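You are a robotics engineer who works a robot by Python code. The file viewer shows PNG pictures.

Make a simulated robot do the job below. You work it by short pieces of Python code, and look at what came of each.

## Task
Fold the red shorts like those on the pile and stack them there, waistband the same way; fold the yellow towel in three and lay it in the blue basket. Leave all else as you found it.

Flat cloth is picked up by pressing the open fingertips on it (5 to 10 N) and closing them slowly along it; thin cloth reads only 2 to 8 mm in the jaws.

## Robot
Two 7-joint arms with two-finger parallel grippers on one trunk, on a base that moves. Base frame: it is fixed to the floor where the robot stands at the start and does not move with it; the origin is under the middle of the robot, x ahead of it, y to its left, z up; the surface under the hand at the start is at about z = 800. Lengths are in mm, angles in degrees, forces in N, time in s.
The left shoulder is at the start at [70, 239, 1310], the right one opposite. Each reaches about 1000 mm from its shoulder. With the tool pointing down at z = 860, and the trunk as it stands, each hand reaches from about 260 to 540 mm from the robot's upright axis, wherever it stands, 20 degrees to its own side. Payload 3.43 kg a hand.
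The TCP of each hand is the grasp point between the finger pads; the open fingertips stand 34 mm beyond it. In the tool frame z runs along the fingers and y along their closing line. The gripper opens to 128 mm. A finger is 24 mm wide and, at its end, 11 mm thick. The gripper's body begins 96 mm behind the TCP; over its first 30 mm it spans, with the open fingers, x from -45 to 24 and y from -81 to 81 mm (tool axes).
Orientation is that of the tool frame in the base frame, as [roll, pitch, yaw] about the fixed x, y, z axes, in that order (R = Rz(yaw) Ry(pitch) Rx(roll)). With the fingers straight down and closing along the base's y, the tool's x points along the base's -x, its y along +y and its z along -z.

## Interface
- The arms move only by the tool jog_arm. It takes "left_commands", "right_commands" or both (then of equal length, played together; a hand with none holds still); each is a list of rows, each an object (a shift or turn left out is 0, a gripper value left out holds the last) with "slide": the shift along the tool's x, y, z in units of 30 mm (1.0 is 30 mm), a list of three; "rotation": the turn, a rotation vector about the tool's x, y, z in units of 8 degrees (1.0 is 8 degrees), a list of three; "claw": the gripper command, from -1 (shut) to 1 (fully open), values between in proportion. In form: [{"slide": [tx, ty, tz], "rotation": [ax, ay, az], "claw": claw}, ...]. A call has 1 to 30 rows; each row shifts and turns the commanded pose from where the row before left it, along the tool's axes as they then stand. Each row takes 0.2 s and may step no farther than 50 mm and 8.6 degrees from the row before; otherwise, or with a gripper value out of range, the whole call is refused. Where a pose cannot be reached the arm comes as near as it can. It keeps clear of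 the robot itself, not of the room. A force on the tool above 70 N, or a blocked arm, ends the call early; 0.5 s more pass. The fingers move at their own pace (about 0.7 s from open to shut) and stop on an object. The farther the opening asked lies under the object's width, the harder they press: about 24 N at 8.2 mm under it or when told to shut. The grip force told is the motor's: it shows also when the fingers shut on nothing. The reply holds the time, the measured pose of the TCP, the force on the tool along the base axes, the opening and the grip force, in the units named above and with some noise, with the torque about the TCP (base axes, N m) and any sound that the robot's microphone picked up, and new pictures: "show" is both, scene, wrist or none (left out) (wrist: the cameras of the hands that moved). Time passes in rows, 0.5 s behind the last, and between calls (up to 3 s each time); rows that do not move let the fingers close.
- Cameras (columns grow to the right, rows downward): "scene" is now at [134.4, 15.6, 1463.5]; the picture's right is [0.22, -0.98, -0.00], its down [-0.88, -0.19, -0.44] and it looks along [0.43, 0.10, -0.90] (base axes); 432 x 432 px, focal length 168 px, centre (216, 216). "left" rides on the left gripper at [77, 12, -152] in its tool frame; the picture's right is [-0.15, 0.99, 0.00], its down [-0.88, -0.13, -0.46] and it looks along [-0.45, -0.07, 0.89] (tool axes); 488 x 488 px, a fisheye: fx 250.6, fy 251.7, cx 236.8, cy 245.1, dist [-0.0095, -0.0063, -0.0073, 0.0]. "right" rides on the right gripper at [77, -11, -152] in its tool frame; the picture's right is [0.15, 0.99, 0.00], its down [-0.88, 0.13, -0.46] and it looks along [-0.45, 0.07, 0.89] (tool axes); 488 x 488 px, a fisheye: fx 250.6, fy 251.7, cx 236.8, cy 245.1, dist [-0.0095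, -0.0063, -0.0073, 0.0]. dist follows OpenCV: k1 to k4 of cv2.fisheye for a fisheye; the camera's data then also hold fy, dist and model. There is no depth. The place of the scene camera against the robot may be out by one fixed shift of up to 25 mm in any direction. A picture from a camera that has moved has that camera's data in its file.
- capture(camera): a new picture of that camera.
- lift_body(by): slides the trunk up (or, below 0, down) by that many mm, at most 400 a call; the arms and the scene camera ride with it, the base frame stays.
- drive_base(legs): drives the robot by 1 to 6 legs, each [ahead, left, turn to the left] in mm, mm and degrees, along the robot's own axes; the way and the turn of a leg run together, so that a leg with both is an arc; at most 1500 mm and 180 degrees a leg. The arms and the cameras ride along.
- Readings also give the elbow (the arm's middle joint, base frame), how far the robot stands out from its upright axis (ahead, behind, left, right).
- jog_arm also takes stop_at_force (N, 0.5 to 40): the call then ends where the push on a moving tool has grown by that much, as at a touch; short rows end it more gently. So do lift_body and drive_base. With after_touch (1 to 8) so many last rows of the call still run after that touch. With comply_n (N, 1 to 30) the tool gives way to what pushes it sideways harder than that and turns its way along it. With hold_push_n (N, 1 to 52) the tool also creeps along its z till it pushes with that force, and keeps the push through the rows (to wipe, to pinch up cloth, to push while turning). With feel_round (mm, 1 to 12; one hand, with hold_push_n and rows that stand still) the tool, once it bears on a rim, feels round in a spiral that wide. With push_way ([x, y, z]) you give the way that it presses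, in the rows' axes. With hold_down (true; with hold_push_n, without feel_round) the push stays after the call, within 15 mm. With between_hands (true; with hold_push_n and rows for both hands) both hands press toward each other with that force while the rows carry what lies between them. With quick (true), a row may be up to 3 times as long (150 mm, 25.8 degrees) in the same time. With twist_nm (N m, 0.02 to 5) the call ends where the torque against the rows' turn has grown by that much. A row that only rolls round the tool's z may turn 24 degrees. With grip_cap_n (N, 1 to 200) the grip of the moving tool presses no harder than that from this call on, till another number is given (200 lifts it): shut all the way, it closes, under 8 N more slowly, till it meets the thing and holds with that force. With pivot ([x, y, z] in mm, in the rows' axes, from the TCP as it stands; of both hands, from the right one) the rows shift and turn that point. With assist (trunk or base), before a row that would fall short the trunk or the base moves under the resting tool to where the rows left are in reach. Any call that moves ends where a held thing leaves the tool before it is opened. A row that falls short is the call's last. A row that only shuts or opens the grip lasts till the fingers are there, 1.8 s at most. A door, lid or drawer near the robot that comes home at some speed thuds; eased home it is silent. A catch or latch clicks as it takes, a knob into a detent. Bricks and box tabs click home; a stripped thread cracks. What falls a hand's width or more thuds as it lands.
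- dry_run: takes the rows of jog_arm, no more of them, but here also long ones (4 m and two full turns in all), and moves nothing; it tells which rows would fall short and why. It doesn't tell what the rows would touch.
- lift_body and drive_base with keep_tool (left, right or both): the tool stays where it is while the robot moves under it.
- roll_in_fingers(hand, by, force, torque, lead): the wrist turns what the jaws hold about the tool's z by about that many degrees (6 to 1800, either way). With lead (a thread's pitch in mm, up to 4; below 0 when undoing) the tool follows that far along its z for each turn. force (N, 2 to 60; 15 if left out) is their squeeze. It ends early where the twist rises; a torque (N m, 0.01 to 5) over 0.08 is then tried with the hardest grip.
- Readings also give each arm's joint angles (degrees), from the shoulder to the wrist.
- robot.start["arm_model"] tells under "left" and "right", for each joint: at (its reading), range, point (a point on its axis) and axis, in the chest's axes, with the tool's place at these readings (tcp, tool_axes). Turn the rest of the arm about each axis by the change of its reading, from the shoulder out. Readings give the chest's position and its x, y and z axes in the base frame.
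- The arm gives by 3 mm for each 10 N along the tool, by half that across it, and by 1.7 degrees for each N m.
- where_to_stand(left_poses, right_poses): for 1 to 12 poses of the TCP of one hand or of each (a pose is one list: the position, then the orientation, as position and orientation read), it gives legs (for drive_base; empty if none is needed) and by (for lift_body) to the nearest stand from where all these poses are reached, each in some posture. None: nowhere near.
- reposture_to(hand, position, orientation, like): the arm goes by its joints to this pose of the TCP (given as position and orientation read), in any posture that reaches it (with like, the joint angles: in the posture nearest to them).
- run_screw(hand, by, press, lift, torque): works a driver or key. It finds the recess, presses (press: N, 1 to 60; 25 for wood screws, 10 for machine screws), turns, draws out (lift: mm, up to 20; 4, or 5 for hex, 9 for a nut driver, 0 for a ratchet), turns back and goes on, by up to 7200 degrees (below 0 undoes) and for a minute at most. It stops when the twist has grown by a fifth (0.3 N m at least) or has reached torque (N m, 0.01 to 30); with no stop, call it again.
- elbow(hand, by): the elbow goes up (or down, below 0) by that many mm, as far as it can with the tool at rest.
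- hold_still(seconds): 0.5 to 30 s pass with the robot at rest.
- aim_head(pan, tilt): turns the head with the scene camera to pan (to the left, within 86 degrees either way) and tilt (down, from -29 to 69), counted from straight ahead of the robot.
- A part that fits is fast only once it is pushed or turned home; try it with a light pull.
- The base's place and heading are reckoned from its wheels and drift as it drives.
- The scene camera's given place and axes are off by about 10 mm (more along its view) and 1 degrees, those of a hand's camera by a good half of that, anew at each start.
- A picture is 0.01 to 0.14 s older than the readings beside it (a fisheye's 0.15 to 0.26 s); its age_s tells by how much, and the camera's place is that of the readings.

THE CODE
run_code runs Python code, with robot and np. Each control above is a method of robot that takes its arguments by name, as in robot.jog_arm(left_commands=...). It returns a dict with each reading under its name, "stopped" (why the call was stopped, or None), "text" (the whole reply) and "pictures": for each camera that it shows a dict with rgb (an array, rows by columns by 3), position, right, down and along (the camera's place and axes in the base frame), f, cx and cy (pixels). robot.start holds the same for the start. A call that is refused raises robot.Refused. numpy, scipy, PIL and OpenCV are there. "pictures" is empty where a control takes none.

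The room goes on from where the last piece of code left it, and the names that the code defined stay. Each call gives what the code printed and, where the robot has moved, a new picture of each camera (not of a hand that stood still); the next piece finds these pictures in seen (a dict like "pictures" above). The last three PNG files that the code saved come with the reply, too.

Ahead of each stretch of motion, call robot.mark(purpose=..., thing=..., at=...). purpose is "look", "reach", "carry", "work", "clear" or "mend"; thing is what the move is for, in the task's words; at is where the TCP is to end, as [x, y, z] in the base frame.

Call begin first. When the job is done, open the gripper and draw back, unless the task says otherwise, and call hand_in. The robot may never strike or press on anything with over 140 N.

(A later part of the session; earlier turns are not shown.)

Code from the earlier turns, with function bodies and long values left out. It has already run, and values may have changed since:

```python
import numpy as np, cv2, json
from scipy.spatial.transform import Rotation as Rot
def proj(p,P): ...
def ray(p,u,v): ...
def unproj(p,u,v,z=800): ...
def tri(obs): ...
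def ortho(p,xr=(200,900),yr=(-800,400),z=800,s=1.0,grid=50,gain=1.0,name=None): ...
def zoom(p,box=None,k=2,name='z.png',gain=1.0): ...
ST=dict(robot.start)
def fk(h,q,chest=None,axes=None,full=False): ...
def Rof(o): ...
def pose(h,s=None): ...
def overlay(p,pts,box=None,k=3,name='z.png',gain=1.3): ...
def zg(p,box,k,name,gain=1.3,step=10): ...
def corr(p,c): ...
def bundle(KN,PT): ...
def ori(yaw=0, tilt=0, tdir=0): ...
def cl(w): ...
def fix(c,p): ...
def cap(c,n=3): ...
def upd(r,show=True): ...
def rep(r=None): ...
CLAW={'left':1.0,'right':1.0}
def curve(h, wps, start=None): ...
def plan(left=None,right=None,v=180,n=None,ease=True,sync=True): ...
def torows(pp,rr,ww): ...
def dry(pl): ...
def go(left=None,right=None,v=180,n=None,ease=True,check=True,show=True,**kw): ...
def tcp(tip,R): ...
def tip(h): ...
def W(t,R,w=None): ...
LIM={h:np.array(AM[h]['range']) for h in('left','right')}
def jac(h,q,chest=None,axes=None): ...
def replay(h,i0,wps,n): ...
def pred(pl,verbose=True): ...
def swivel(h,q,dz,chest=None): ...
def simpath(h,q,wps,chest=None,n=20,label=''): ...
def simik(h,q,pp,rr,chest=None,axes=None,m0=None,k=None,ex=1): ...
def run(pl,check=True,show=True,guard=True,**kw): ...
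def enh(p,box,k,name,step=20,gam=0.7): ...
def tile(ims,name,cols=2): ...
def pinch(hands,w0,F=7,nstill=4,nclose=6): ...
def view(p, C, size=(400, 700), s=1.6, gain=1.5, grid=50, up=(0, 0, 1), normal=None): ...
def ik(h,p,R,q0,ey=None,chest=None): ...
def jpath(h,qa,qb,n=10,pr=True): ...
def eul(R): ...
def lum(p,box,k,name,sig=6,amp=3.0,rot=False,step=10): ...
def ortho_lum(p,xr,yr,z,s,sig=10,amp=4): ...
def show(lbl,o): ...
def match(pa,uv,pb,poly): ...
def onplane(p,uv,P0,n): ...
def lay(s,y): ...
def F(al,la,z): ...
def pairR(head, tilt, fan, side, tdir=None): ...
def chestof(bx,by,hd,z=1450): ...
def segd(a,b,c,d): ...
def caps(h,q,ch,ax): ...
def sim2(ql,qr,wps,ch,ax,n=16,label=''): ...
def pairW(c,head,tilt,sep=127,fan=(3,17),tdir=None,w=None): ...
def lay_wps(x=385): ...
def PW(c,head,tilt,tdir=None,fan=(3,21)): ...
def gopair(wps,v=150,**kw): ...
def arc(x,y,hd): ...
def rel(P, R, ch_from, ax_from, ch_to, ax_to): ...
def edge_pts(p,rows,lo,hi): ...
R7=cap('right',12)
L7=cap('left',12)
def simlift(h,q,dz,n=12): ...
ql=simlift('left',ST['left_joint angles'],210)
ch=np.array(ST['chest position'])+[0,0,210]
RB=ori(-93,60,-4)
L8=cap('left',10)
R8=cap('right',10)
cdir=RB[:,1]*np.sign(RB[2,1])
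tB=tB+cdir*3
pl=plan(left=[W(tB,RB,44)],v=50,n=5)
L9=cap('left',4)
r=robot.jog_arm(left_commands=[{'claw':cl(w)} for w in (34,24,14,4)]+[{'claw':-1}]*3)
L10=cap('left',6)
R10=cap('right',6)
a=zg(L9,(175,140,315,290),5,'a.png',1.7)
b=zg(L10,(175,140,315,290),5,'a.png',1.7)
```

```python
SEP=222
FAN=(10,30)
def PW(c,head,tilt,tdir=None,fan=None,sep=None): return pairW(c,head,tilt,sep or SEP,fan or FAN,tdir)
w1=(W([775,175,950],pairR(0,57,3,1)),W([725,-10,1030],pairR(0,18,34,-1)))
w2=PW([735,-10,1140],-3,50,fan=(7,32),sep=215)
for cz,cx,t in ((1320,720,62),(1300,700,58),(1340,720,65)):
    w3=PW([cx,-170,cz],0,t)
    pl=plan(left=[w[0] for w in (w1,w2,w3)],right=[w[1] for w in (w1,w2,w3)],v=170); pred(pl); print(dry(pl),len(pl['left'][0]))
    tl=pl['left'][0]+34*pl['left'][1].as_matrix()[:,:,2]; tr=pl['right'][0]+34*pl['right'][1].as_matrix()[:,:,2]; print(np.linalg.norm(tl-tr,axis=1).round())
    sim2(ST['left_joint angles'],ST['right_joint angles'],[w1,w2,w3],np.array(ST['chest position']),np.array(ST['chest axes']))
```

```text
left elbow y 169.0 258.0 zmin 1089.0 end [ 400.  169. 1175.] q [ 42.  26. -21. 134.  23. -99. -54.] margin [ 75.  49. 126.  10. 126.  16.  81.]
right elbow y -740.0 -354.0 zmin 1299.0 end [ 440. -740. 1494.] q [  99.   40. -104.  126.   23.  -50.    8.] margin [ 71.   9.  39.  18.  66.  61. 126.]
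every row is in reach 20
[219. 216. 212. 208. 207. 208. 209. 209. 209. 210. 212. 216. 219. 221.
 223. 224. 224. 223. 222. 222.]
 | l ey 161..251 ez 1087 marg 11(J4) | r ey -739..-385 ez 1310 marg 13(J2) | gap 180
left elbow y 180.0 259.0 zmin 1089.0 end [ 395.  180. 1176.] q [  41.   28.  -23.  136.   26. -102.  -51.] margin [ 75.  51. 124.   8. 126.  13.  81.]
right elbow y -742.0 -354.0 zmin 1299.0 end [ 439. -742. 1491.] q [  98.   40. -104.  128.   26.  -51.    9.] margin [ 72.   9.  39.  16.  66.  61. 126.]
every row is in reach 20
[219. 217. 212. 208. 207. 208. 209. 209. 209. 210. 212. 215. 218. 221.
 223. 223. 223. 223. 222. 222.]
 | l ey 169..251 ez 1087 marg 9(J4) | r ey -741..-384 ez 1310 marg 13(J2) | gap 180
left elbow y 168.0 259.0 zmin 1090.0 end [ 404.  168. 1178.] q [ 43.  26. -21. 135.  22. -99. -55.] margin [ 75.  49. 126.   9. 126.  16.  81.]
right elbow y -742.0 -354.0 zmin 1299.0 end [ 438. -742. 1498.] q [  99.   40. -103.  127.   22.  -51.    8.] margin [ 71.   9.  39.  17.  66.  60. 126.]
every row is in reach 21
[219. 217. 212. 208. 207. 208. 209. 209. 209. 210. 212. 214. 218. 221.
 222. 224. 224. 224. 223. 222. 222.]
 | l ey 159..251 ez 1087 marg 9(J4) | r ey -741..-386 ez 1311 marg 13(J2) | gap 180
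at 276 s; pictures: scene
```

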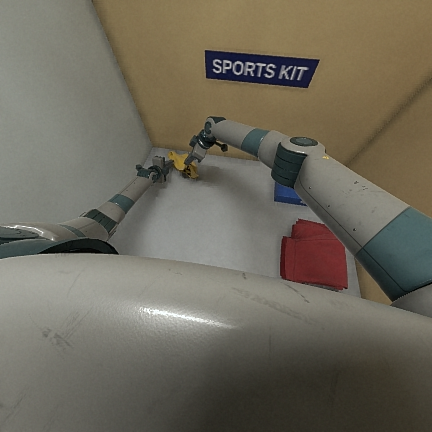

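```python
ch=np.array(ST['chest position']); ax=np.array(ST['chest axes'])
for yc,fan,sw in ((-60,(5,30),0),(-100,(5,30),0),(-100,(5,30),-150),(-130,(5,30),-200),(-100,(5,22),0)):
    FAN=fan; print('--',yc,fan,sw)
    w2=PW([760,10,1130],-3,50,fan=(4,32),sep=215)
    a,b=sim2(ST['left_joint angles'],ST['right_joint angles'],[w1,w2,PW([830,yc,1300],0,62)],ch,ax,20,'hang')
    if sw: b=swivel('right',b,sw); print('   sw',b.round(),fk('right',b,ch,ax,True)[2][3].round())
    a,b=sim2(a,b,[PW([720,yc,1170],0,52),PW([580,yc,1040],0,35),PW([455,yc,935],0,15)],ch,ax,20,'lay')
    print('   ',a.round(),b.round())
    a,b=sim2(a,b,[PW([530,yc,900],0,5),PW([590,yc,820],0,0)],ch,ax,12,'fold1')
    a,b=sim2(a,b,[PW([660,yc,870],0,0),PW([720,yc,808],0,0,fan=(5,20))],ch,ax,12,'far')
    a,b=sim2(a,b,[PW([620,yc,920],0,15,fan=(5,20)),PW([470,yc,830],0,25,fan=(5,20))],ch,ax,12,'fold2')
```

```text
-- -60 (5, 30) 0
hang | l ey 195..246 ez 1088 marg 29(J4) | r ey -617..-374 ez 1306 marg 12(J2) | gap 179
lay | l ey 199..249 ez 1095 marg 10(J4) | r ey -633..-621 ez 1254 marg 23(J4) | gap 217
    [ -6.  37. -12. 132.  32. -96. -56.] [  63.   23. -112.  120.   26.  -54.   23.]
fold1 | l ey 193..247 ez 1095 marg 15(J4) | r ey -624..-541 ez 1265 marg 22(J3) | gap 217
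far | l ey 124..192 ez 1103 marg 19(J6) | r ey -545..-407 ez 1239 marg 16(J2) | gap 193
fold2 | l ey 155..258 ez 1102 marg 23(J6) | r ey -539..-471 ez 1233 marg 15(J3) | gap 193
-- -100 (5, 30) 0
hang | l ey 168..247 ez 1088 marg 28(J4) | r ey -651..-375 ez 1306 marg 12(J2) | gap 179
lay | l ey 173..232 ez 1081 marg 9(J4) | r ey -671..-655 ez 1265 marg 20(J4) | gap 217
    [ -3.  35. -20. 134.  28. -99. -51.] [  64.   28. -113.  123.   25.  -51.   21.]
fold1 | l ey 179..230 ez 1086 marg 14(J4) | r ey -661..-570 ez 1277 marg 17(J3) | gap 217
far | l ey 109..178 ez 1101 marg 20(J6) | r ey -575..-454 ez 1249 marg 22(J2) | gap 193
fold2 | l ey 141..248 ez 1095 marg 23(J6) | r ey -583..-503 ez 1231 marg 13(J3) | gap 193
-- -100 (5, 30) -150
hang | l ey 168..247 ez 1088 marg 28(J4) | r ey -651..-375 ez 1306 marg 12(J2) | gap 179
   sw [ 71.  25. -69. 101.  32. -53. -29.] [ 482. -643. 1330.]
lay | l ey 173..232 ez 1081 marg 9(J4) | r ey -679..-647 ez 1147 marg 20(J4) | gap 217
    [ -3.  35. -20. 134.  28. -99. -51.] [ 38.  31. -81. 123.  32. -65.  -8.]
fold1 | l ey 179..230 ez 1086 marg 14(J4) | r ey -676..-603 ez 1154 marg 25(J4) | gap 217
far | l ey 109..178 ez 1101 marg 20(J6) | r ey -602..-459 ez 1170 marg 23(J2) | gap 193
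fold2 | l ey 141..248 ez 1095 marg 23(J6) | r ey -636..-523 ez 1127 marg 32(J2) | gap 193
-- -130 (5, 30) -200
hang | l ey 148..246 ez 1088 marg 27(J4) | r ey -675..-377 ez 1306 marg 12(J2) | gap 179
   sw [ 63.  25. -56. 103.  34. -57. -41.] [ 462. -644. 1281.]
lay | l ey 152..219 ez 1075 marg 9(J4) | r ey -691..-648 ez 1118 marg 19(J4) | gap 217
    [   0.   33.  -25.  134.   26. -101.  -47.] [ 27.  33. -67. 124.  34. -69. -20.]
fold1 | l ey 168..217 ez 1080 marg 14(J6) | r ey -687..-612 ez 1123 marg 23(J4) | gap 217
far | l ey 97..167 ez 1100 marg 20(J6) | r ey -611..-483 ez 1138 marg 26(J2) | gap 193
fold2 | l ey 129..239 ez 1089 marg 22(J4) | r ey -658..-539 ez 1097 marg 31(J4) | gap 193
-- -100 (5, 22) 0
hang | l ey 168..247 ez 1088 marg 28(J4) | r ey -627..-375 ez 1306 marg 12(J2) | gap 179
lay | l ey 173..232 ez 1081 marg 9(J4) | r ey -638..-628 ez 1272 marg 20(J4) | gap 198
    [ -3.  35. -20. 134.  28. -99. -51.] [  66.   23. -113.  123.   30.  -62.   23.]
fold1 | l ey 179..230 ez 1086 marg 14(J4) | r ey -628..-561 ez 1275 marg 24(J4) | gap 198
far | l ey 109..178 ez 1101 marg 20(J6) | r ey -562..-458 ez 1239 marg 23(J2) | gap 193
fold2 | l ey 141..248 ez 1095 marg 23(J6) | r ey -597..-514 ez 1215 marg 23(J3) | gap 193
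at 276 s; pictures: none, as the robot has not moved
```

```python
FAN=(5,28); YC=-90
w2=PW([765,15,1140],-3,50,fan=(4,32),sep=215); w3=PW([825,YC,1305],0,62)
robot.mark(purpose='work',thing='yellow towel',at=w3[0][0].tolist())
r=gopair([w1,w2,w3],v=160); print(tip('left'),tip('right'))
L11=cap('left',5); R11=cap('right',5); S11=cap('scene',6)
zoom(S11,(120,20,300,200),5,'c.png',1.3)
```

```text
left elbow y 182.0 254.0 zmin 1088.0 end [ 402.  182. 1185.] q [ 43.  28. -17. 115.  22. -86. -64.] margin [ 75.  51. 127.  28. 126.  29.  81.]
right elbow y -638.0 -353.0 zmin 1299.0 end [ 499. -638. 1487.] q [  97.   25. -103.  103.   27.  -44.    6.] margin [ 73.   9.  39.  38.  66.  65. 126.]
t 281.6 stopped None base [37.5, -245.1, -1.5] chest [43.5, -242.6, 1446.0] out [800.0, 300.0, 510.0, 460.0]
  left [796.5, 23.2, 1321.0] [118.2, 2.2, 85.8] F [0.7, 0.0, -2.6] w 5.0 g 2.1 elb [400.0, 179.0, 1186.0] q [42.7, 27.7, -16.4, 115.0, 22.3, -85.8, -64.6]
  right [797.1, -216.8, 1320.4] [-114.8, 12.7, -64.7] F [0.9, 3.4, 2.0] w 3.0 g 23.6 elb [499.0, -645.0, 1473.0] q [94.6, 24.8, -100.5, 103.6, 26.5, -45.9, 3.2]
  > left joints allow a turn about the tool's z of: [200.0, -140.0]
  > right joints allow a turn about the tool's z of: [260.0, -240.0]
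  > stops so far: 1
[ 826.3   20.4 1304.9] [ 823.7 -200.8 1306.5]
at 284 s; pictures: scene, right, left, c.png
```

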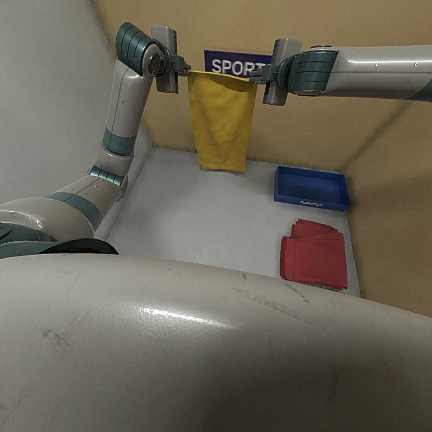

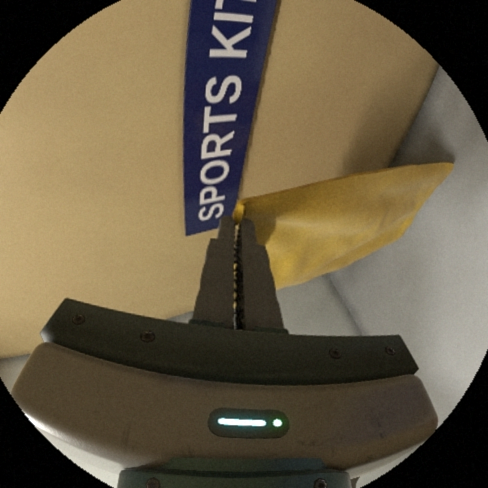

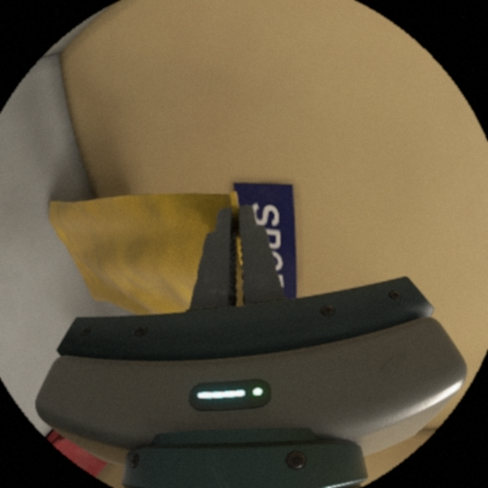

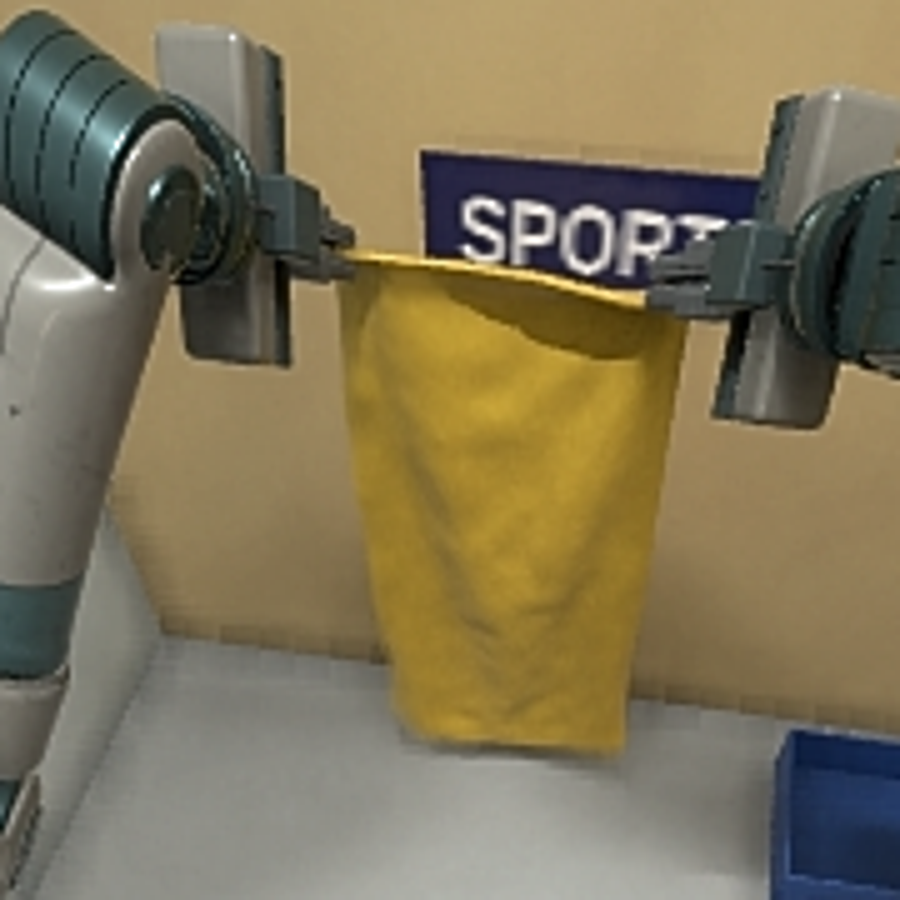

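```python
L11=cap('left',10); R11=cap('right',10); S11=cap('scene',10)
a=zg(L11,(35,180,135,320),6,'a.png',1.6); b=zg(R11,(370,145,470,285),6,'b.png',1.4); tile([a,b],'a.png',2)
zg(S11,(190,150,260,185),14,'c.png',1.4)
a=zg(L11,(200,180,270,250),8,'b.png',1.8); b=zg(R11,(205,185,275,255),8,'b.png',1.6); tile([a,b],'b.png',2)
print(robot.capture(camera='left')['text'][:700])
```

```text
taken
at 286 s; pictures: a.png, c.png, b.png
```

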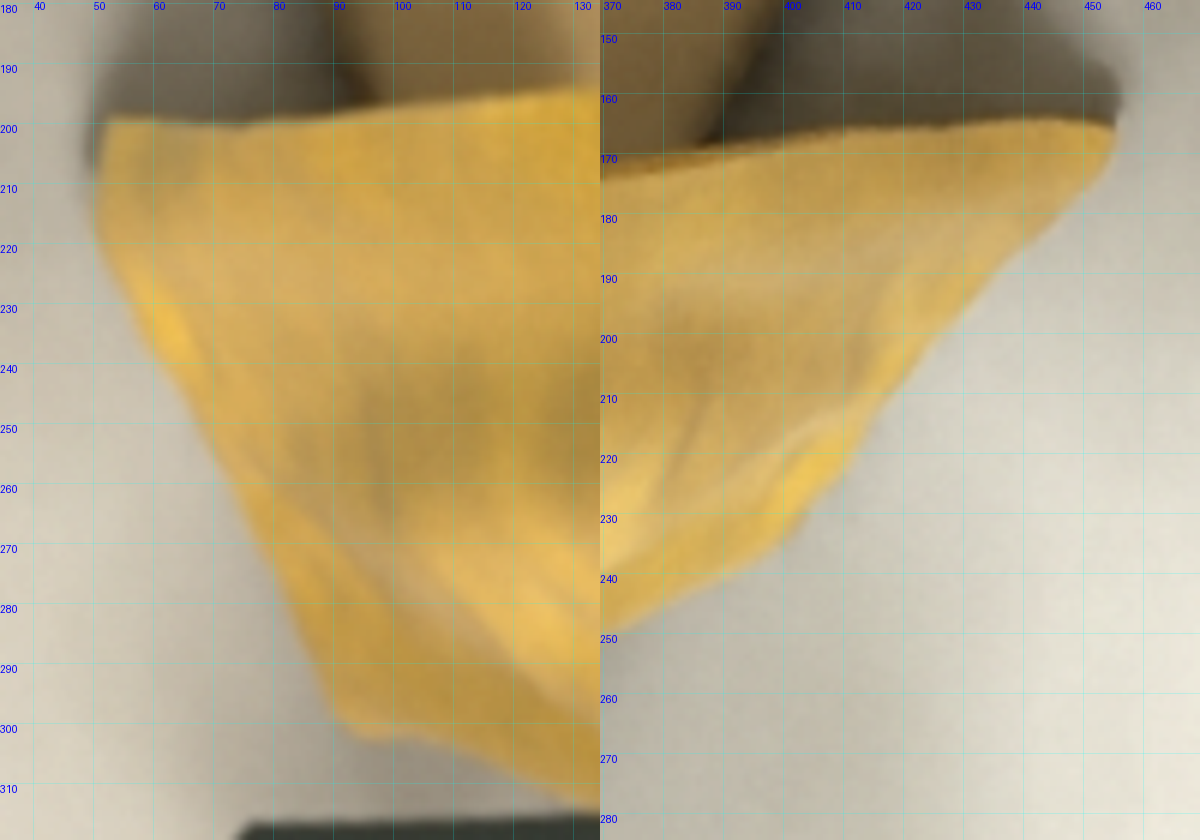

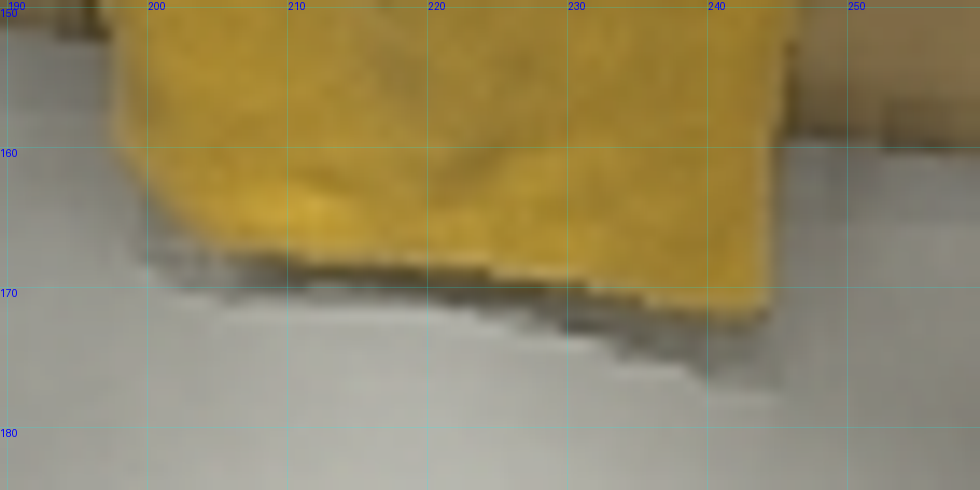

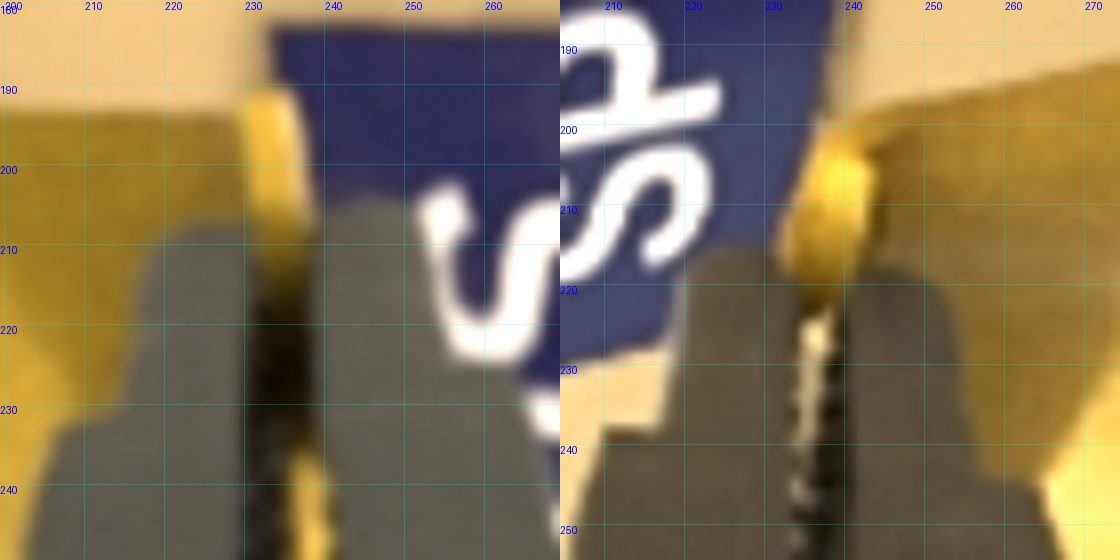

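```python
print('RB',tri([(R11,454.5,166),(L11,93,301),(S11,244,172)]),tri([(R11,454.5,166),(L11,93,301)]))
print('LB',tri([(L11,52,199),(S11,198,160)]),unproj(L11,52,199,805),proj(R11,unproj(L11,52,199,805)),proj(S11,unproj(L11,52,199,805)))
print('mid',tri([(L11,51,220),(R11,401,233)]))
view(S11,[835,-90,1060],(420,600),1.6,1.4,50,normal=[1,0,0]).save('c.png')
```

```text
RB (array([ 823.3, -238.8,  856.3]), [np.float64(4.984316710692215), np.float64(2.1698319054146156), np.float64(3.265116655968612)]) (array([ 823.4, -237.2,  861.6]), [np.float64(2.921583948942097), np.float64(2.921583948942117)])
LB (array([836.3,  30.4, 879.4]), [np.float64(0.4889107863311786), np.float64(0.488910786331095)]) [859.7  19.7 805. ] [394.6 227.6] [201.8 166.4]
mid (array([826.9, -13.9, 845.7]), [np.float64(1.5232379246227759), np.float64(1.523237924622699)])
at 286 s; pictures: c.png
```

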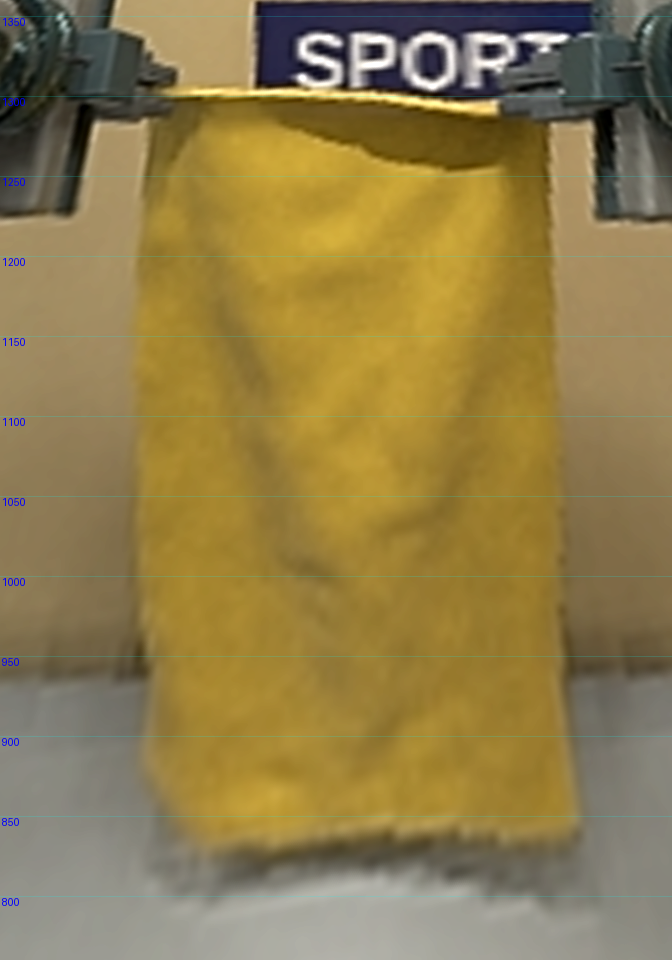

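```python
SEP=220; FAN=(5,26)
lay=[PW([768,YC,1280],0,61),PW([700,YC,1210],0,53),PW([618,YC,1120],0,38),PW([532,YC,1035],0,22),PW([448,YC,955],0,10)]
pl=plan(left=[w[0] for w in lay],right=[w[1] for w in lay],v=130); res=pred(pl); print(dry(pl),len(pl['left'][0]))
a,b=sim2(res['left'][0][-1],res['right'][0][-1],[PW([510,YC,900],0,4),PW([572,YC,822],0,0)],ch,ax,12,'fold1'); print(a,b)
```

```text
left elbow y 182.0 295.0 zmin 1124.0 end [ 183.  295. 1144.] q [  6.  47. -30. 135.  40. -97. -38.] margin [ 72.  51. 117.   7. 124.  13. 108.]
right elbow y -648.0 -638.0 zmin 1279.0 end [ 465. -638. 1279.] q [  67.   24. -110.  124.   36.  -57.   21.] margin [ 76.  47.  37.  18. 128.  52. 151.]
every row is in reach 22
fold1 | l ey 213..291 ez 1112 marg 13(J4) | r ey -637..-572 ez 1270 marg 23(J4) | gap 205
[ 21.9  33.4 -37.8  92.2  43.2 -88.  -56.5] [  67.2   14.9 -118.4   80.9   81.   -29.5  -21.8]
at 286 s; pictures: scene
```

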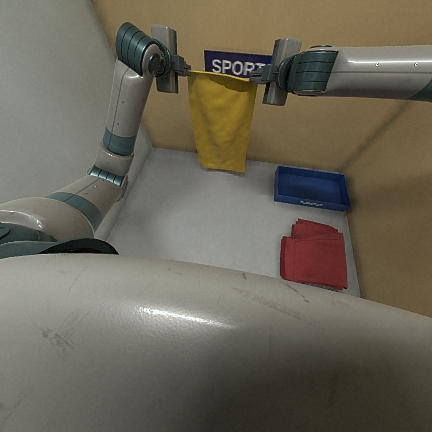

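```python
def laypath(yc,dx,fan,tl=(61,53,38,22,10)):
    global FAN
    FAN=fan
    return [PW([768+dx,(yc-90)/2,1280],0,tl[0]),PW([700+dx,yc,1210],0,tl[1]),PW([618+dx,yc,1120],0,tl[2]),PW([532+dx,yc,1035],0,tl[3]),PW([448+dx,yc,955],0,tl[4])]
for yc,dx,fan,tl in ((-125,0,(0,24),(61,53,38,22,10)),(-125,15,(0,24),(61,53,38,24,14)),(-110,20,(0,24),(61,53,40,27,16)),(-140,10,(2,22),(61,53,40,27,16))):
    lay=laypath(yc,dx,fan,tl); print('--',yc,dx,fan)
    pl=plan(left=[w[0] for w in lay],right=[w[1] for w in lay],v=130); res=pred(pl)
    a,b=sim2(res['left'][0][-1],res['right'][0][-1],[PW([510+dx,yc,900],0,6),PW([572+dx,yc,822],0,0)],ch,ax,12,'fold1')
    a,b=sim2(a,b,[PW([660+dx,yc,870],0,0),PW([730+dx,yc,808],0,0,fan=(5,20),sep=235)],ch,ax,12,'far'); print(a,b)
    a,b=sim2(a,b,[PW([620+dx,yc,920],0,15,fan=(5,20),sep=235),PW([450+dx,yc,830],0,25,fan=(5,20),sep=235)],ch,ax,12,'fold2')
```

```text
-- -125 0 (0, 24)
left elbow y 172.0 281.0 zmin 1125.0 end [ 248.  281. 1153.] q [  20.   46.  -49.  136.   37. -102.  -25.] margin [ 85.  50.  98.   6. 127.   5. 108.]
right elbow y -674.0 -645.0 zmin 1290.0 end [ 459. -664. 1290.] q [  68.   28. -112.  127.   37.  -58.   20.] margin [ 75.  48.  35.  16. 127.  51. 152.]
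fold1 | l ey 208..280 ez 1133 marg 12(J4) | r ey -662..-592 ez 1280 marg 21(J4) | gap 187
far | l ey 118..205 ez 1140 marg 24(J6) | r ey -593..-473 ez 1240 marg 25(J2) | gap 188
[ 45.1  20.6 -50.9  51.5  50.9 -75.9 -68.7] [  62.4    2.  -105.5   34.   108.7  -48.5  -67.9]
fold2 | l ey 162..296 ez 1138 marg 20(J4) | r ey -629..-534 ez 1211 marg 20(J3) | gap 206
-- -125 15 (0, 24)
left elbow y 167.0 273.0 zmin 1123.0 end [ 233.  273. 1139.] q [  16.   44.  -45.  136.   31. -102.  -28.] margin [ 82.  49. 102.   8. 133.   6. 108.]
right elbow y -673.0 -644.0 zmin 1287.0 end [ 457. -664. 1287.] q [  68.   28. -112.  126.   32.  -59.   20.] margin [ 76.  48.  35.  17. 129.  53. 152.]
fold1 | l ey 195..271 ez 1126 marg 12(J4) | r ey -661..-586 ez 1282 marg 21(J4) | gap 187
far | l ey 98..192 ez 1133 marg 23(J6) | r ey -587..-436 ez 1235 marg 20(J4) | gap 188
[ 46.4  17.8 -47.8  45.6  48.8 -75.6 -72.4] [  61.2   -2.9 -103.1   21.8  111.9  -52.1  -76.2]
fold2 | l ey 146..285 ez 1128 marg 22(J4) | r ey -626..-524 ez 1218 marg 19(J3) | gap 206
-- -110 20 (0, 24)
left elbow y 173.0 272.0 zmin 1119.0 end [ 207.  272. 1130.] q [  11.   43.  -38.  136.   29. -101.  -34.] margin [ 77.  50. 109.   7. 135.   9. 108.]
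right elbow y -658.0 -643.0 zmin 1280.0 end [ 461. -648. 1280.] q [  67.   26. -111.  126.   30.  -61.   21.] margin [ 76.  48.  36.  18. 133.  52. 151.]
fold1 | l ey 193..270 ez 1119 marg 12(J4) | r ey -647..-574 ez 1277 marg 22(J4) | gap 187
far | l ey 96..190 ez 1126 marg 22(J6) | r ey -574..-433 ez 1235 marg 20(J2) | gap 188
[ 46.3  17.3 -43.7  43.1  46.4 -76.  -75.8] [  61.2   -3.3 -102.7   23.2  110.6  -51.8  -74.1]
fold2 | l ey 144..283 ez 1123 marg 23(J4) | r ey -611..-514 ez 1218 marg 21(J3) | gap 206
-- -140 10 (2, 22)
left elbow y 163.0 261.0 zmin 1114.0 end [ 216.  261. 1123.] q [  12.   41.  -42.  137.   28. -101.  -30.] margin [ 78.  48. 105.   6. 136.   8. 108.]
right elbow y -679.0 -644.0 zmin 1284.0 end [ 453. -669. 1284.] q [  67.   28. -113.  129.   29.  -63.   22.] margin [ 75.  48.  34.  14. 134.  49. 150.]
fold1 | l ey 187..259 ez 1116 marg 11(J4) | r ey -667..-595 ez 1285 marg 19(J4) | gap 187
far | l ey 93..183 ez 1123 marg 23(J6) | r ey -595..-468 ez 1238 marg 24(J2) | gap 188
[ 45.1  16.9 -46.   47.8  46.4 -76.9 -70.9] [  61.9    1.4 -103.8   29.4  110.1  -50.3  -72.5]
fold2 | l ey 137..271 ez 1115 marg 21(J4) | r ey -646..-539 ez 1213 marg 21(J3) | gap 206
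at 286 s; pictures: none, as the robot has not moved
```

```python
YC=-140; FAN=(2,22)
lay=[PW([782,-136,1288],0,62),PW([712,YC,1210],0,53),PW([630,YC,1120],0,40),PW([544,YC,1035],0,27),PW([458,YC,955],0,16)]
robot.mark(purpose='work',thing='yellow towel',at=lay[-1][0][0].tolist())
r=gopair(lay,v=125); print(tip('left'),tip('right'))
L12=cap('left',5); R12=cap('right',5); S12=cap('scene',6)
a=ortho(S12,(350,880),(-350,80),804,1.4,50,1.2); b=ortho(L12,(350,880),(-350,80),804,1.4,50,1.4); c=ortho(R12,(350,880),(-350,80),804,1.4,50,1.1); tile([a,b,c],'o.png',3)
```

```text
left elbow y 153.0 262.0 zmin 1114.0 end [ 217.  262. 1124.] q [  13.   42.  -43.  137.   28. -101.  -30.] margin [ 79.  47. 104.   6. 136.   9. 108.]
right elbow y -679.0 -648.0 zmin 1284.0 end [ 453. -669. 1284.] q [  67.   28. -113.  129.   29.  -63.   22.] margin [ 75.  49.  34.  15. 134.  50. 150.]
t 290.9 stopped None base [37.5, -245.1, -1.5] chest [41.0, -243.1, 1446.1] out [510.0, 300.0, 510.0, 500.0]
  left [448.5, -28.6, 987.6] [164.0, 1.9, 89.1] F [0.6, -0.1, -0.7] w 2.8 g 24.3 elb [156.0, 181.0, 1062.0] q [1.3, 27.7, -24.0, 136.7, 20.3, -108.6, -50.1]
  right [449.1, -264.5, 985.8] [-162.9, 21.0, -83.8] F [0.6, 0.9, 1.0] w 3.0 g 24.1 elb [453.0, -672.0, 1287.0] q [67.8, 28.6, -113.0, 128.4, 29.5, -62.4, 21.6]
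  > left joints allow a turn about the tool's z of: [200.0, -110.0]
  > right joints allow a turn about the tool's z of: [240.0, -230.0]
  > stops so far: 1
[457.9 -29.8 954.9] [ 457.8 -251.8  955.5]
at 291 s; pictures: scene, right, left, o.png
```

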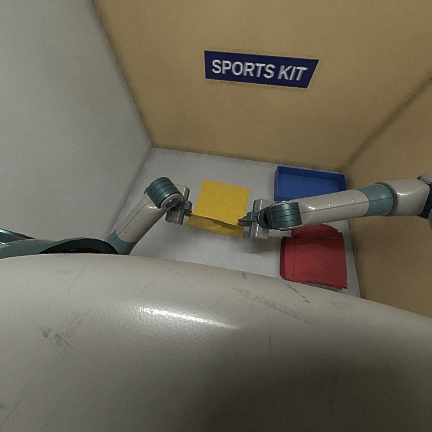

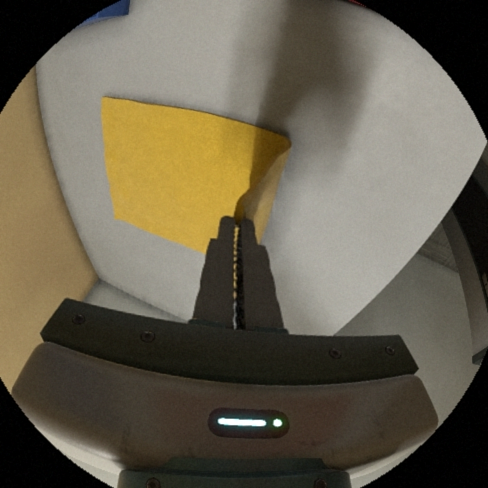

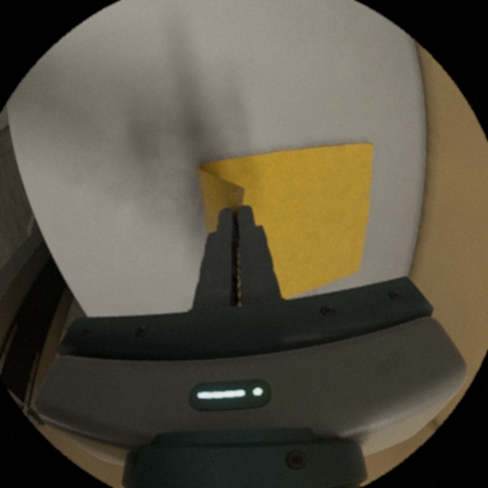

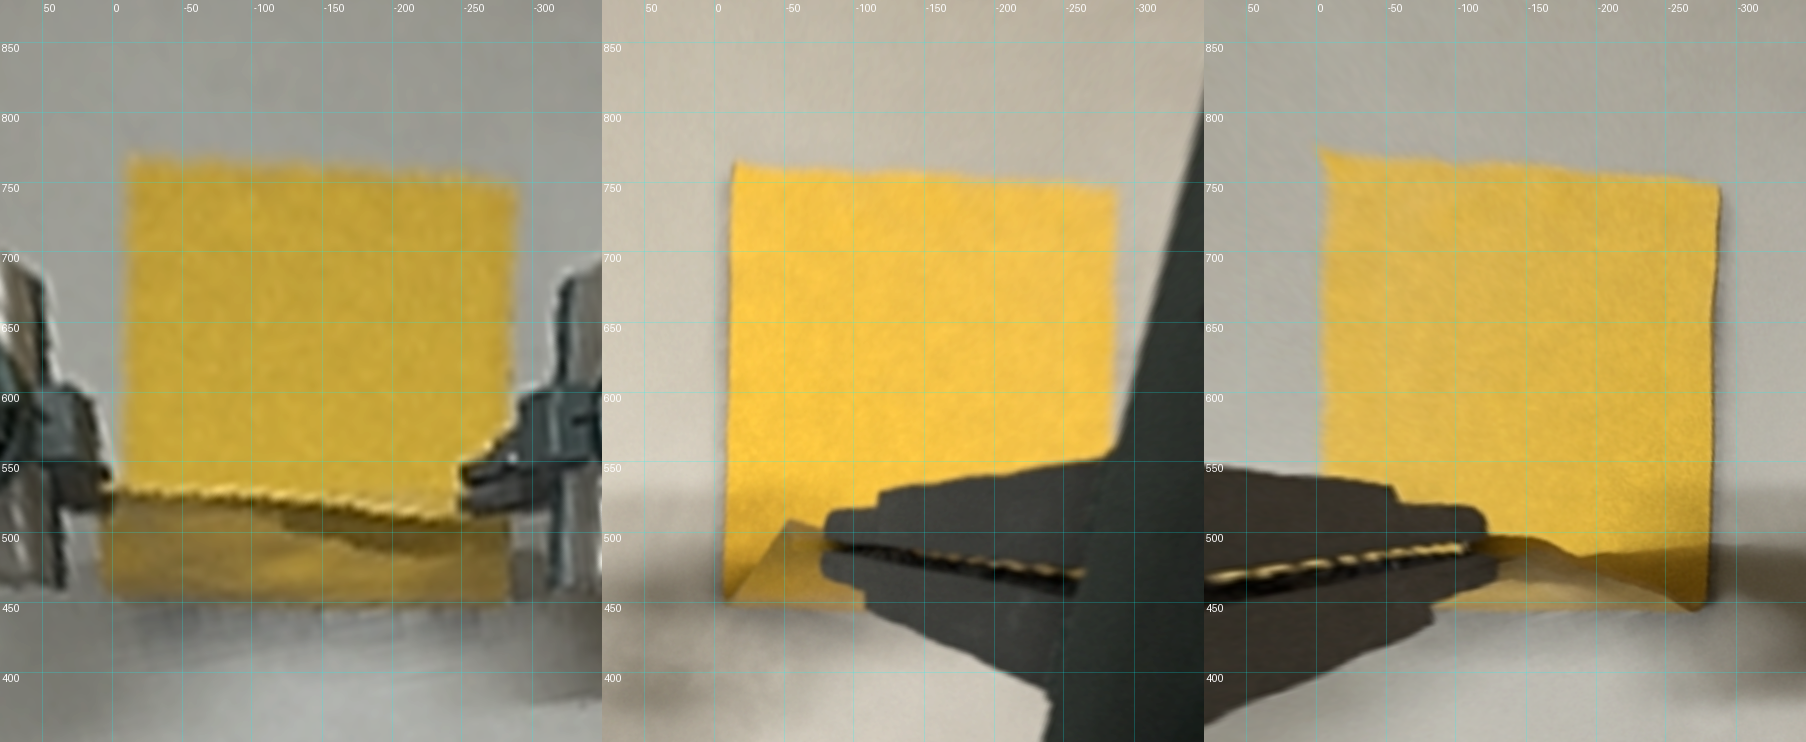

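```python
f1=[PW([508,-140,915],-1,9),PW([545,-141,865],-2,2),PW([561,-141,822],-2.5,-4)]
pl=plan(left=[w[0] for w in f1],right=[w[1] for w in f1],v=90); pred(pl); print(dry(pl))
robot.mark(purpose='work',thing='yellow towel',at=f1[-1][0][0].tolist())
r=run(pl); print(tip('left'),tip('right'))
L13=cap('left',5); R13=cap('right',5); S13=cap('scene',6)
a=ortho(S13,(380,820),(-330,40),808,1.6,50,1.2); b=ortho(L13,(380,820),(-330,40),808,1.6,50,1.4); c=ortho(R13,(380,820),(-330,40),808,1.6,50,1.1); tile([a,b,c],'o.png',3)
```

```text
left elbow y 164.0 196.0 zmin 1065.0 end [ 299.  164. 1097.] q [ 24.  26. -39.  91.  39. -96. -56.] margin [ 69.  49. 108.   9. 125.   7. 116.]
right elbow y -670.0 -603.0 zmin 1282.0 end [ 478. -603. 1282.] q [  69.   19. -119.   85.   82.  -34.  -20.] margin [ 99.  42.  27.  17.  82.  54. 151.]
every row is in reach
t 294.9 stopped None base [37.4, -245.1, -1.5] chest [42.2, -243.0, 1446.3] out [600.0, 300.0, 450.0, 440.0]
  left [568.0, -29.1, 855.9] [-176.0, 2.0, 88.1] F [0.5, -0.3, 1.1] w 2.8 g 23.8 elb [275.9, 123.0, 1070.0] q [18.9, 20.0, -27.4, 91.0, 29.7, -101.4, -63.6]
  right [558.4, -263.4, 853.4] [175.8, 22.0, -94.1] F [-0.7, 0.1, 1.9] w 3.0 g 23.6 elb [478.0, -606.0, 1281.0] q [68.6, 18.9, -119.3, 85.3, 81.4, -33.7, -18.8]
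  > left joints allow a turn about the tool's z of: [130.0, -140.0]
  > right joints allow a turn about the tool's z of: [200.0, -150.0]
  > stops so far: 1
[565.6 -30.2 822. ] [ 556.8 -250.6  822. ]
at 295 s; pictures: scene, right, left, o.png
```

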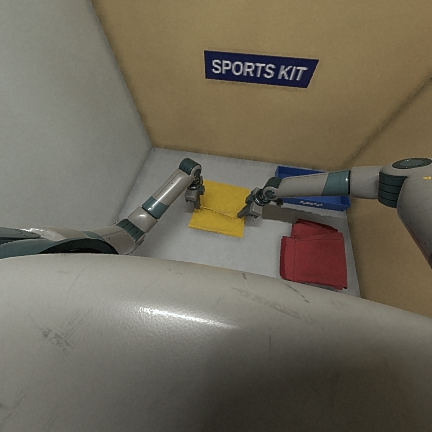

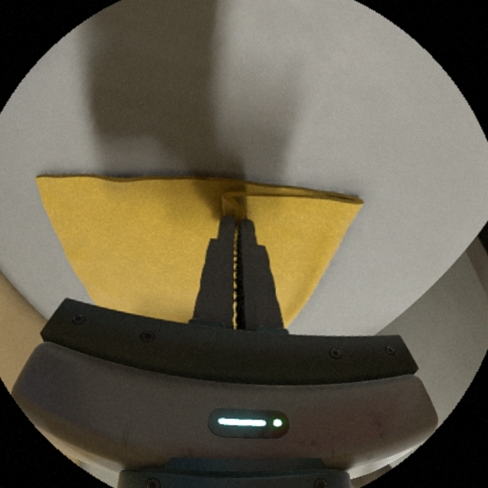

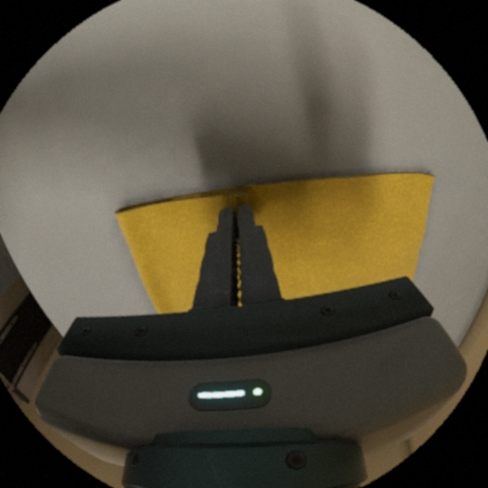

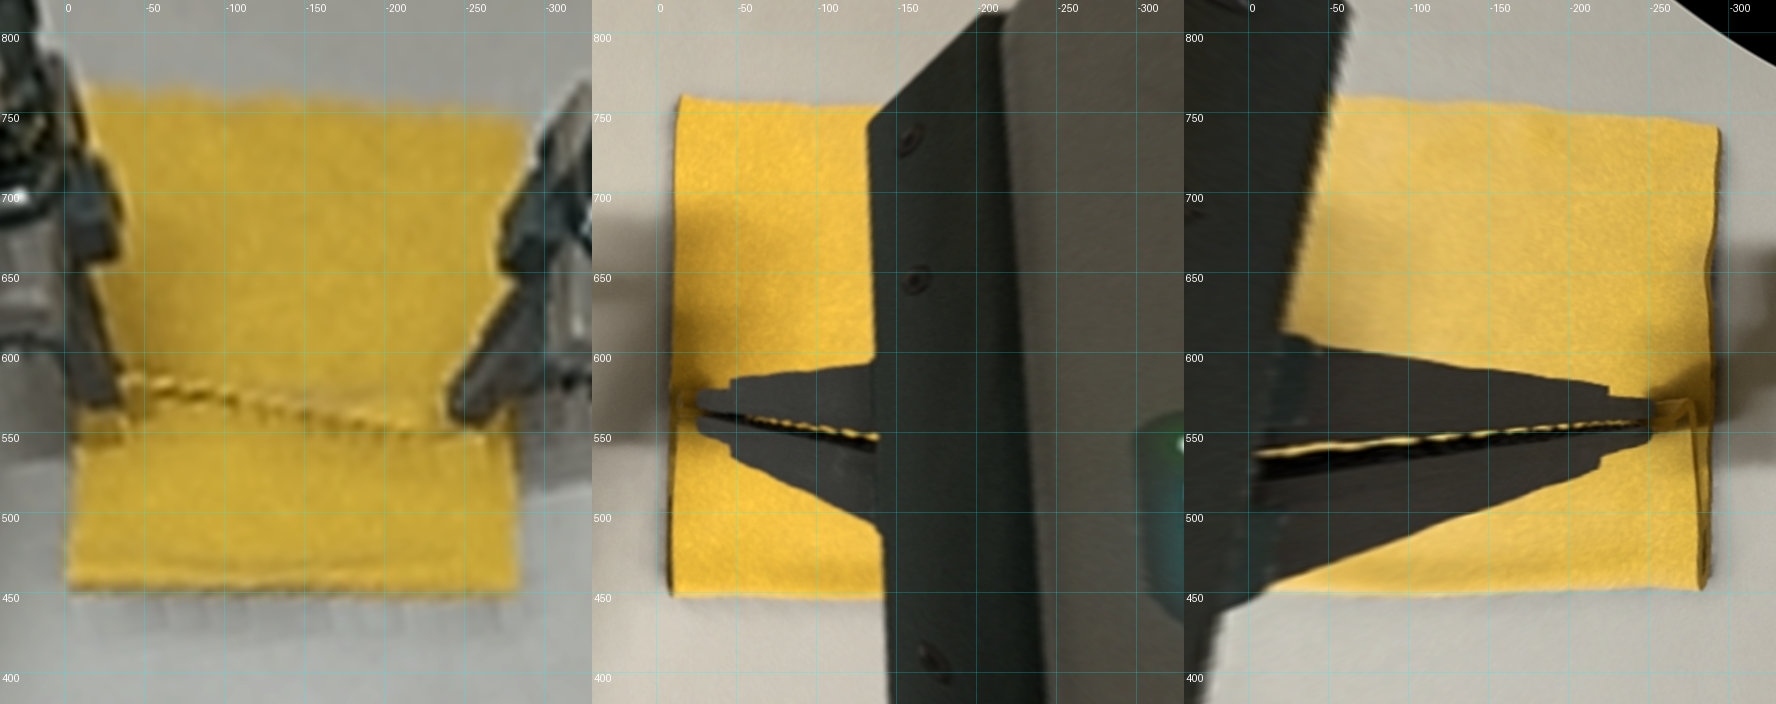

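```python
FAN2=(3,12)
up=[PW([563,-141,850],-2.5,-4),None]
wa=pairW([566,-141,862],-2.5,-3,221,(2,20),None,28); wb=pairW([742,-146,902],-3,-4,232,FAN2,None,26)
pl=plan(left=[wa[0],wb[0]],right=[wa[1],wb[1]],v=150); res=pred(pl); print(dry(pl))
ch2=np.array(ST['chest position'])-[0,0,70]
a,b=sim2(res['left'][0][-1],res['right'][0][-1],[pairW([745,-146,806],-3,-4,232,FAN2)],ch2,ax,8,'down'); print(a,b)
a,b=sim2(a,b,[pairW([690,-144,890],-3,2,232,FAN2),pairW([600,-142,925],-2,10,232,FAN2),pairW([510,-141,885],-1,15,232,FAN2),pairW([462,-141,830],0,15,232,FAN2)],ch2,ax,16,'fold2'); print(a,b)
a,b=sim2(a,b,[pairW([462,-141,850],0,12,225,FAN2),pairW([458,-141,812],0,10,220,FAN2)],ch2,ax,8,'pinch'); print(a,b)
a,b=sim2(a,b,[pairW([560,-141,930],0,25,220,FAN2),pairW([640,-141,1030],0,35,220,FAN2)],ch2,ax,8,'hang'); print(a,b)
```

```text
left elbow y 88.0 147.0 zmin 1073.0 end [ 443.   88. 1188.] q [ 48.  16. -39.  56.  42. -95. -71.] margin [ 86.  39. 108.  48. 122.  10. 101.]
right elbow y -609.0 -505.0 zmin 1290.0 end [ 510. -505. 1319.] q [  74.    6. -110.   49.  105.  -58.  -49.] margin [ 93.  29.  28.  47.  59.  57. 123.]
every row is in reach
down | l ey 74..86 ez 1117 marg 21(J6) | r ey -502..-482 ez 1225 marg 26(J2) | gap 178
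[ 48.8  14.4 -39.2  49.3  40.9 -90.1 -74. ] [  70.7    2.7 -109.5   40.7  106.1  -57.7  -54.2]
fold2 | l ey 96..276 ez 1066 marg 13(J6) | r ey -598..-515 ez 1251 marg 20(J3) | gap 178
[ 13.2  44.5 -49.1 128.5  27.  -88.6 -29.5] [  75.    16.5 -127.5  119.8   32.   -61.    34. ]
pinch | l ey 264..274 ez 1059 marg 14(J4) | r ey -589..-583 ez 1248 marg 20(J3) | gap 166
[ 14.6  42.6 -49.5 124.4  31.3 -89.8 -31. ] [  74.7   15.6 -127.5  115.5   38.2  -55.4   30.4]
hang | l ey 254..265 ez 1065 marg 13(J4) | r ey -604..-586 ez 1271 marg 21(J3) | gap 166
[ 35.7  41.  -42.7 129.7  30.9 -96.7 -33.6] [  96.4   18.8 -120.4  120.2   38.8  -62.6   26.9]
at 295 s; pictures: scene
```

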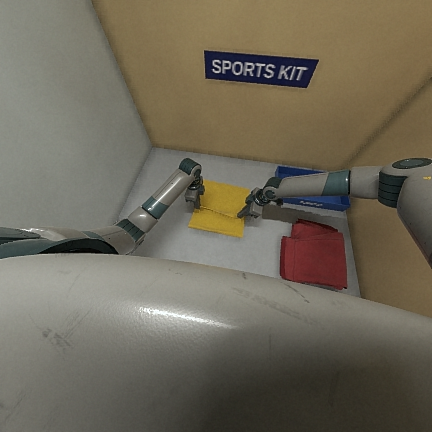

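```python
def release_and_go(left,right,w=26,v=150,**kw):
    CLAW['left']=CLAW['right']=cl(w)
    pl=plan(left=left,right=right,v=v); res=pred(pl); t=dry(pl)
    assert t.startswith('every row'),t
    for h,(Q,E) in res.items(): assert E[:,1].max()<285 and E[:,1].min()>-695
    rows={h:[{'claw':cl(w)}]+torows(*x) for h,x in pl.items()}; assert len(rows['left'])<=30
    r=robot.jog_arm(left_commands=rows['left'],right_commands=rows['right'],**kw)
    for h in rows: CLAW[h]=rows[h][-1]['claw']
    return upd(r)
wa=pairW([572,-141,864],-2.5,-3,221,(2,20),None,26)
robot.mark(purpose='reach',thing='yellow towel',at=wb[0][0].tolist())
r=release_and_go([wa[0],wb[0]],[wa[1],wb[1]],26,150)
r=upd(robot.lift_body(by=-70)); print(tip('left'),tip('right'))
L14=cap('left',5); R14=cap('right',5); S14=cap('scene',6)
a=ortho(S14,(400,820),(-330,40),805,1.6,50,1.2); b=ortho(L14,(400,820),(-330,40),805,1.6,50,1.4); c=ortho(R14,(400,820),(-330,40),805,1.6,50,1.1); tile([a,b,c],'o.png',3)
a=ortho(L14,(700,800),(-80,20),805,7,10,1.5); b=ortho(R14,(700,800),(-310,-210),805,7,10,1.2); tile([a,b],'a.png',2)
```

```text
left elbow y 88.0 144.0 zmin 1074.0 end [ 443.   88. 1187.] q [ 48.  16. -38.  56.  41. -95. -71.] margin [ 86.  39. 109.  49. 122.  10. 101.]
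right elbow y -608.0 -505.0 zmin 1289.0 end [ 510. -505. 1319.] q [  74.    6. -110.   49.  105.  -58.  -49.] margin [ 94.  29.  28.  47.  59.  57. 123.]
t 298.0 stopped None base [37.4, -245.1, -1.5] chest [43.8, -242.8, 1445.6] out [780.0, 300.0, 400.0, 340.0]
  left [750.7, -29.0, 935.9] [-175.9, 3.0, 87.0] F [0.3, 0.0, 0.4] w 25.8 g 0.0 elb [435.0, 67.0, 1172.0] q [45.5, 13.0, -28.7, 57.3, 32.7, -98.4, -75.3]
  right [737.4, -267.8, 934.1] [175.7, 12.0, -93.4] F [-0.3, -0.3, 0.4] w 26.0 g 0.2 elb [510.0, -509.0, 1316.0] q [73.9, 6.0, -109.2, 49.9, 103.6, -58.1, -48.3]
  > left joints allow a turn about the tool's z of: [100.0, -280.0]
  > right joints allow a turn about the tool's z of: [230.0, -120.0]
  > stops so far: 1
t 299.6 stopped None base [37.5, -245.1, -1.5] chest [43.6, -242.8, 1376.9] out [780.0, 300.0, 400.0, 340.0]
  left [750.4, -28.8, 866.4] [-176.0, 3.0, 87.0] F [0.2, 0.0, 1.0] w 25.8 g 0.1 elb [434.0, 65.0, 1102.0] q [45.3, 12.7, -27.9, 57.3, 31.9, -98.5, -75.8]
  right [737.9, -267.9, 864.6] [175.9, 12.0, -93.4] F [-0.2, -0.1, 0.7] w 26.0 g 0.1 elb [510.0, -508.0, 1249.0] q [74.1, 5.8, -110.1, 49.7, 104.3, -57.6, -48.5]
  > stops so far: 1
[747.9 -30.4 832.5] [ 735.9 -260.7  831.4]
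at 300 s; pictures: scene, right, left, o.png, a.png
```

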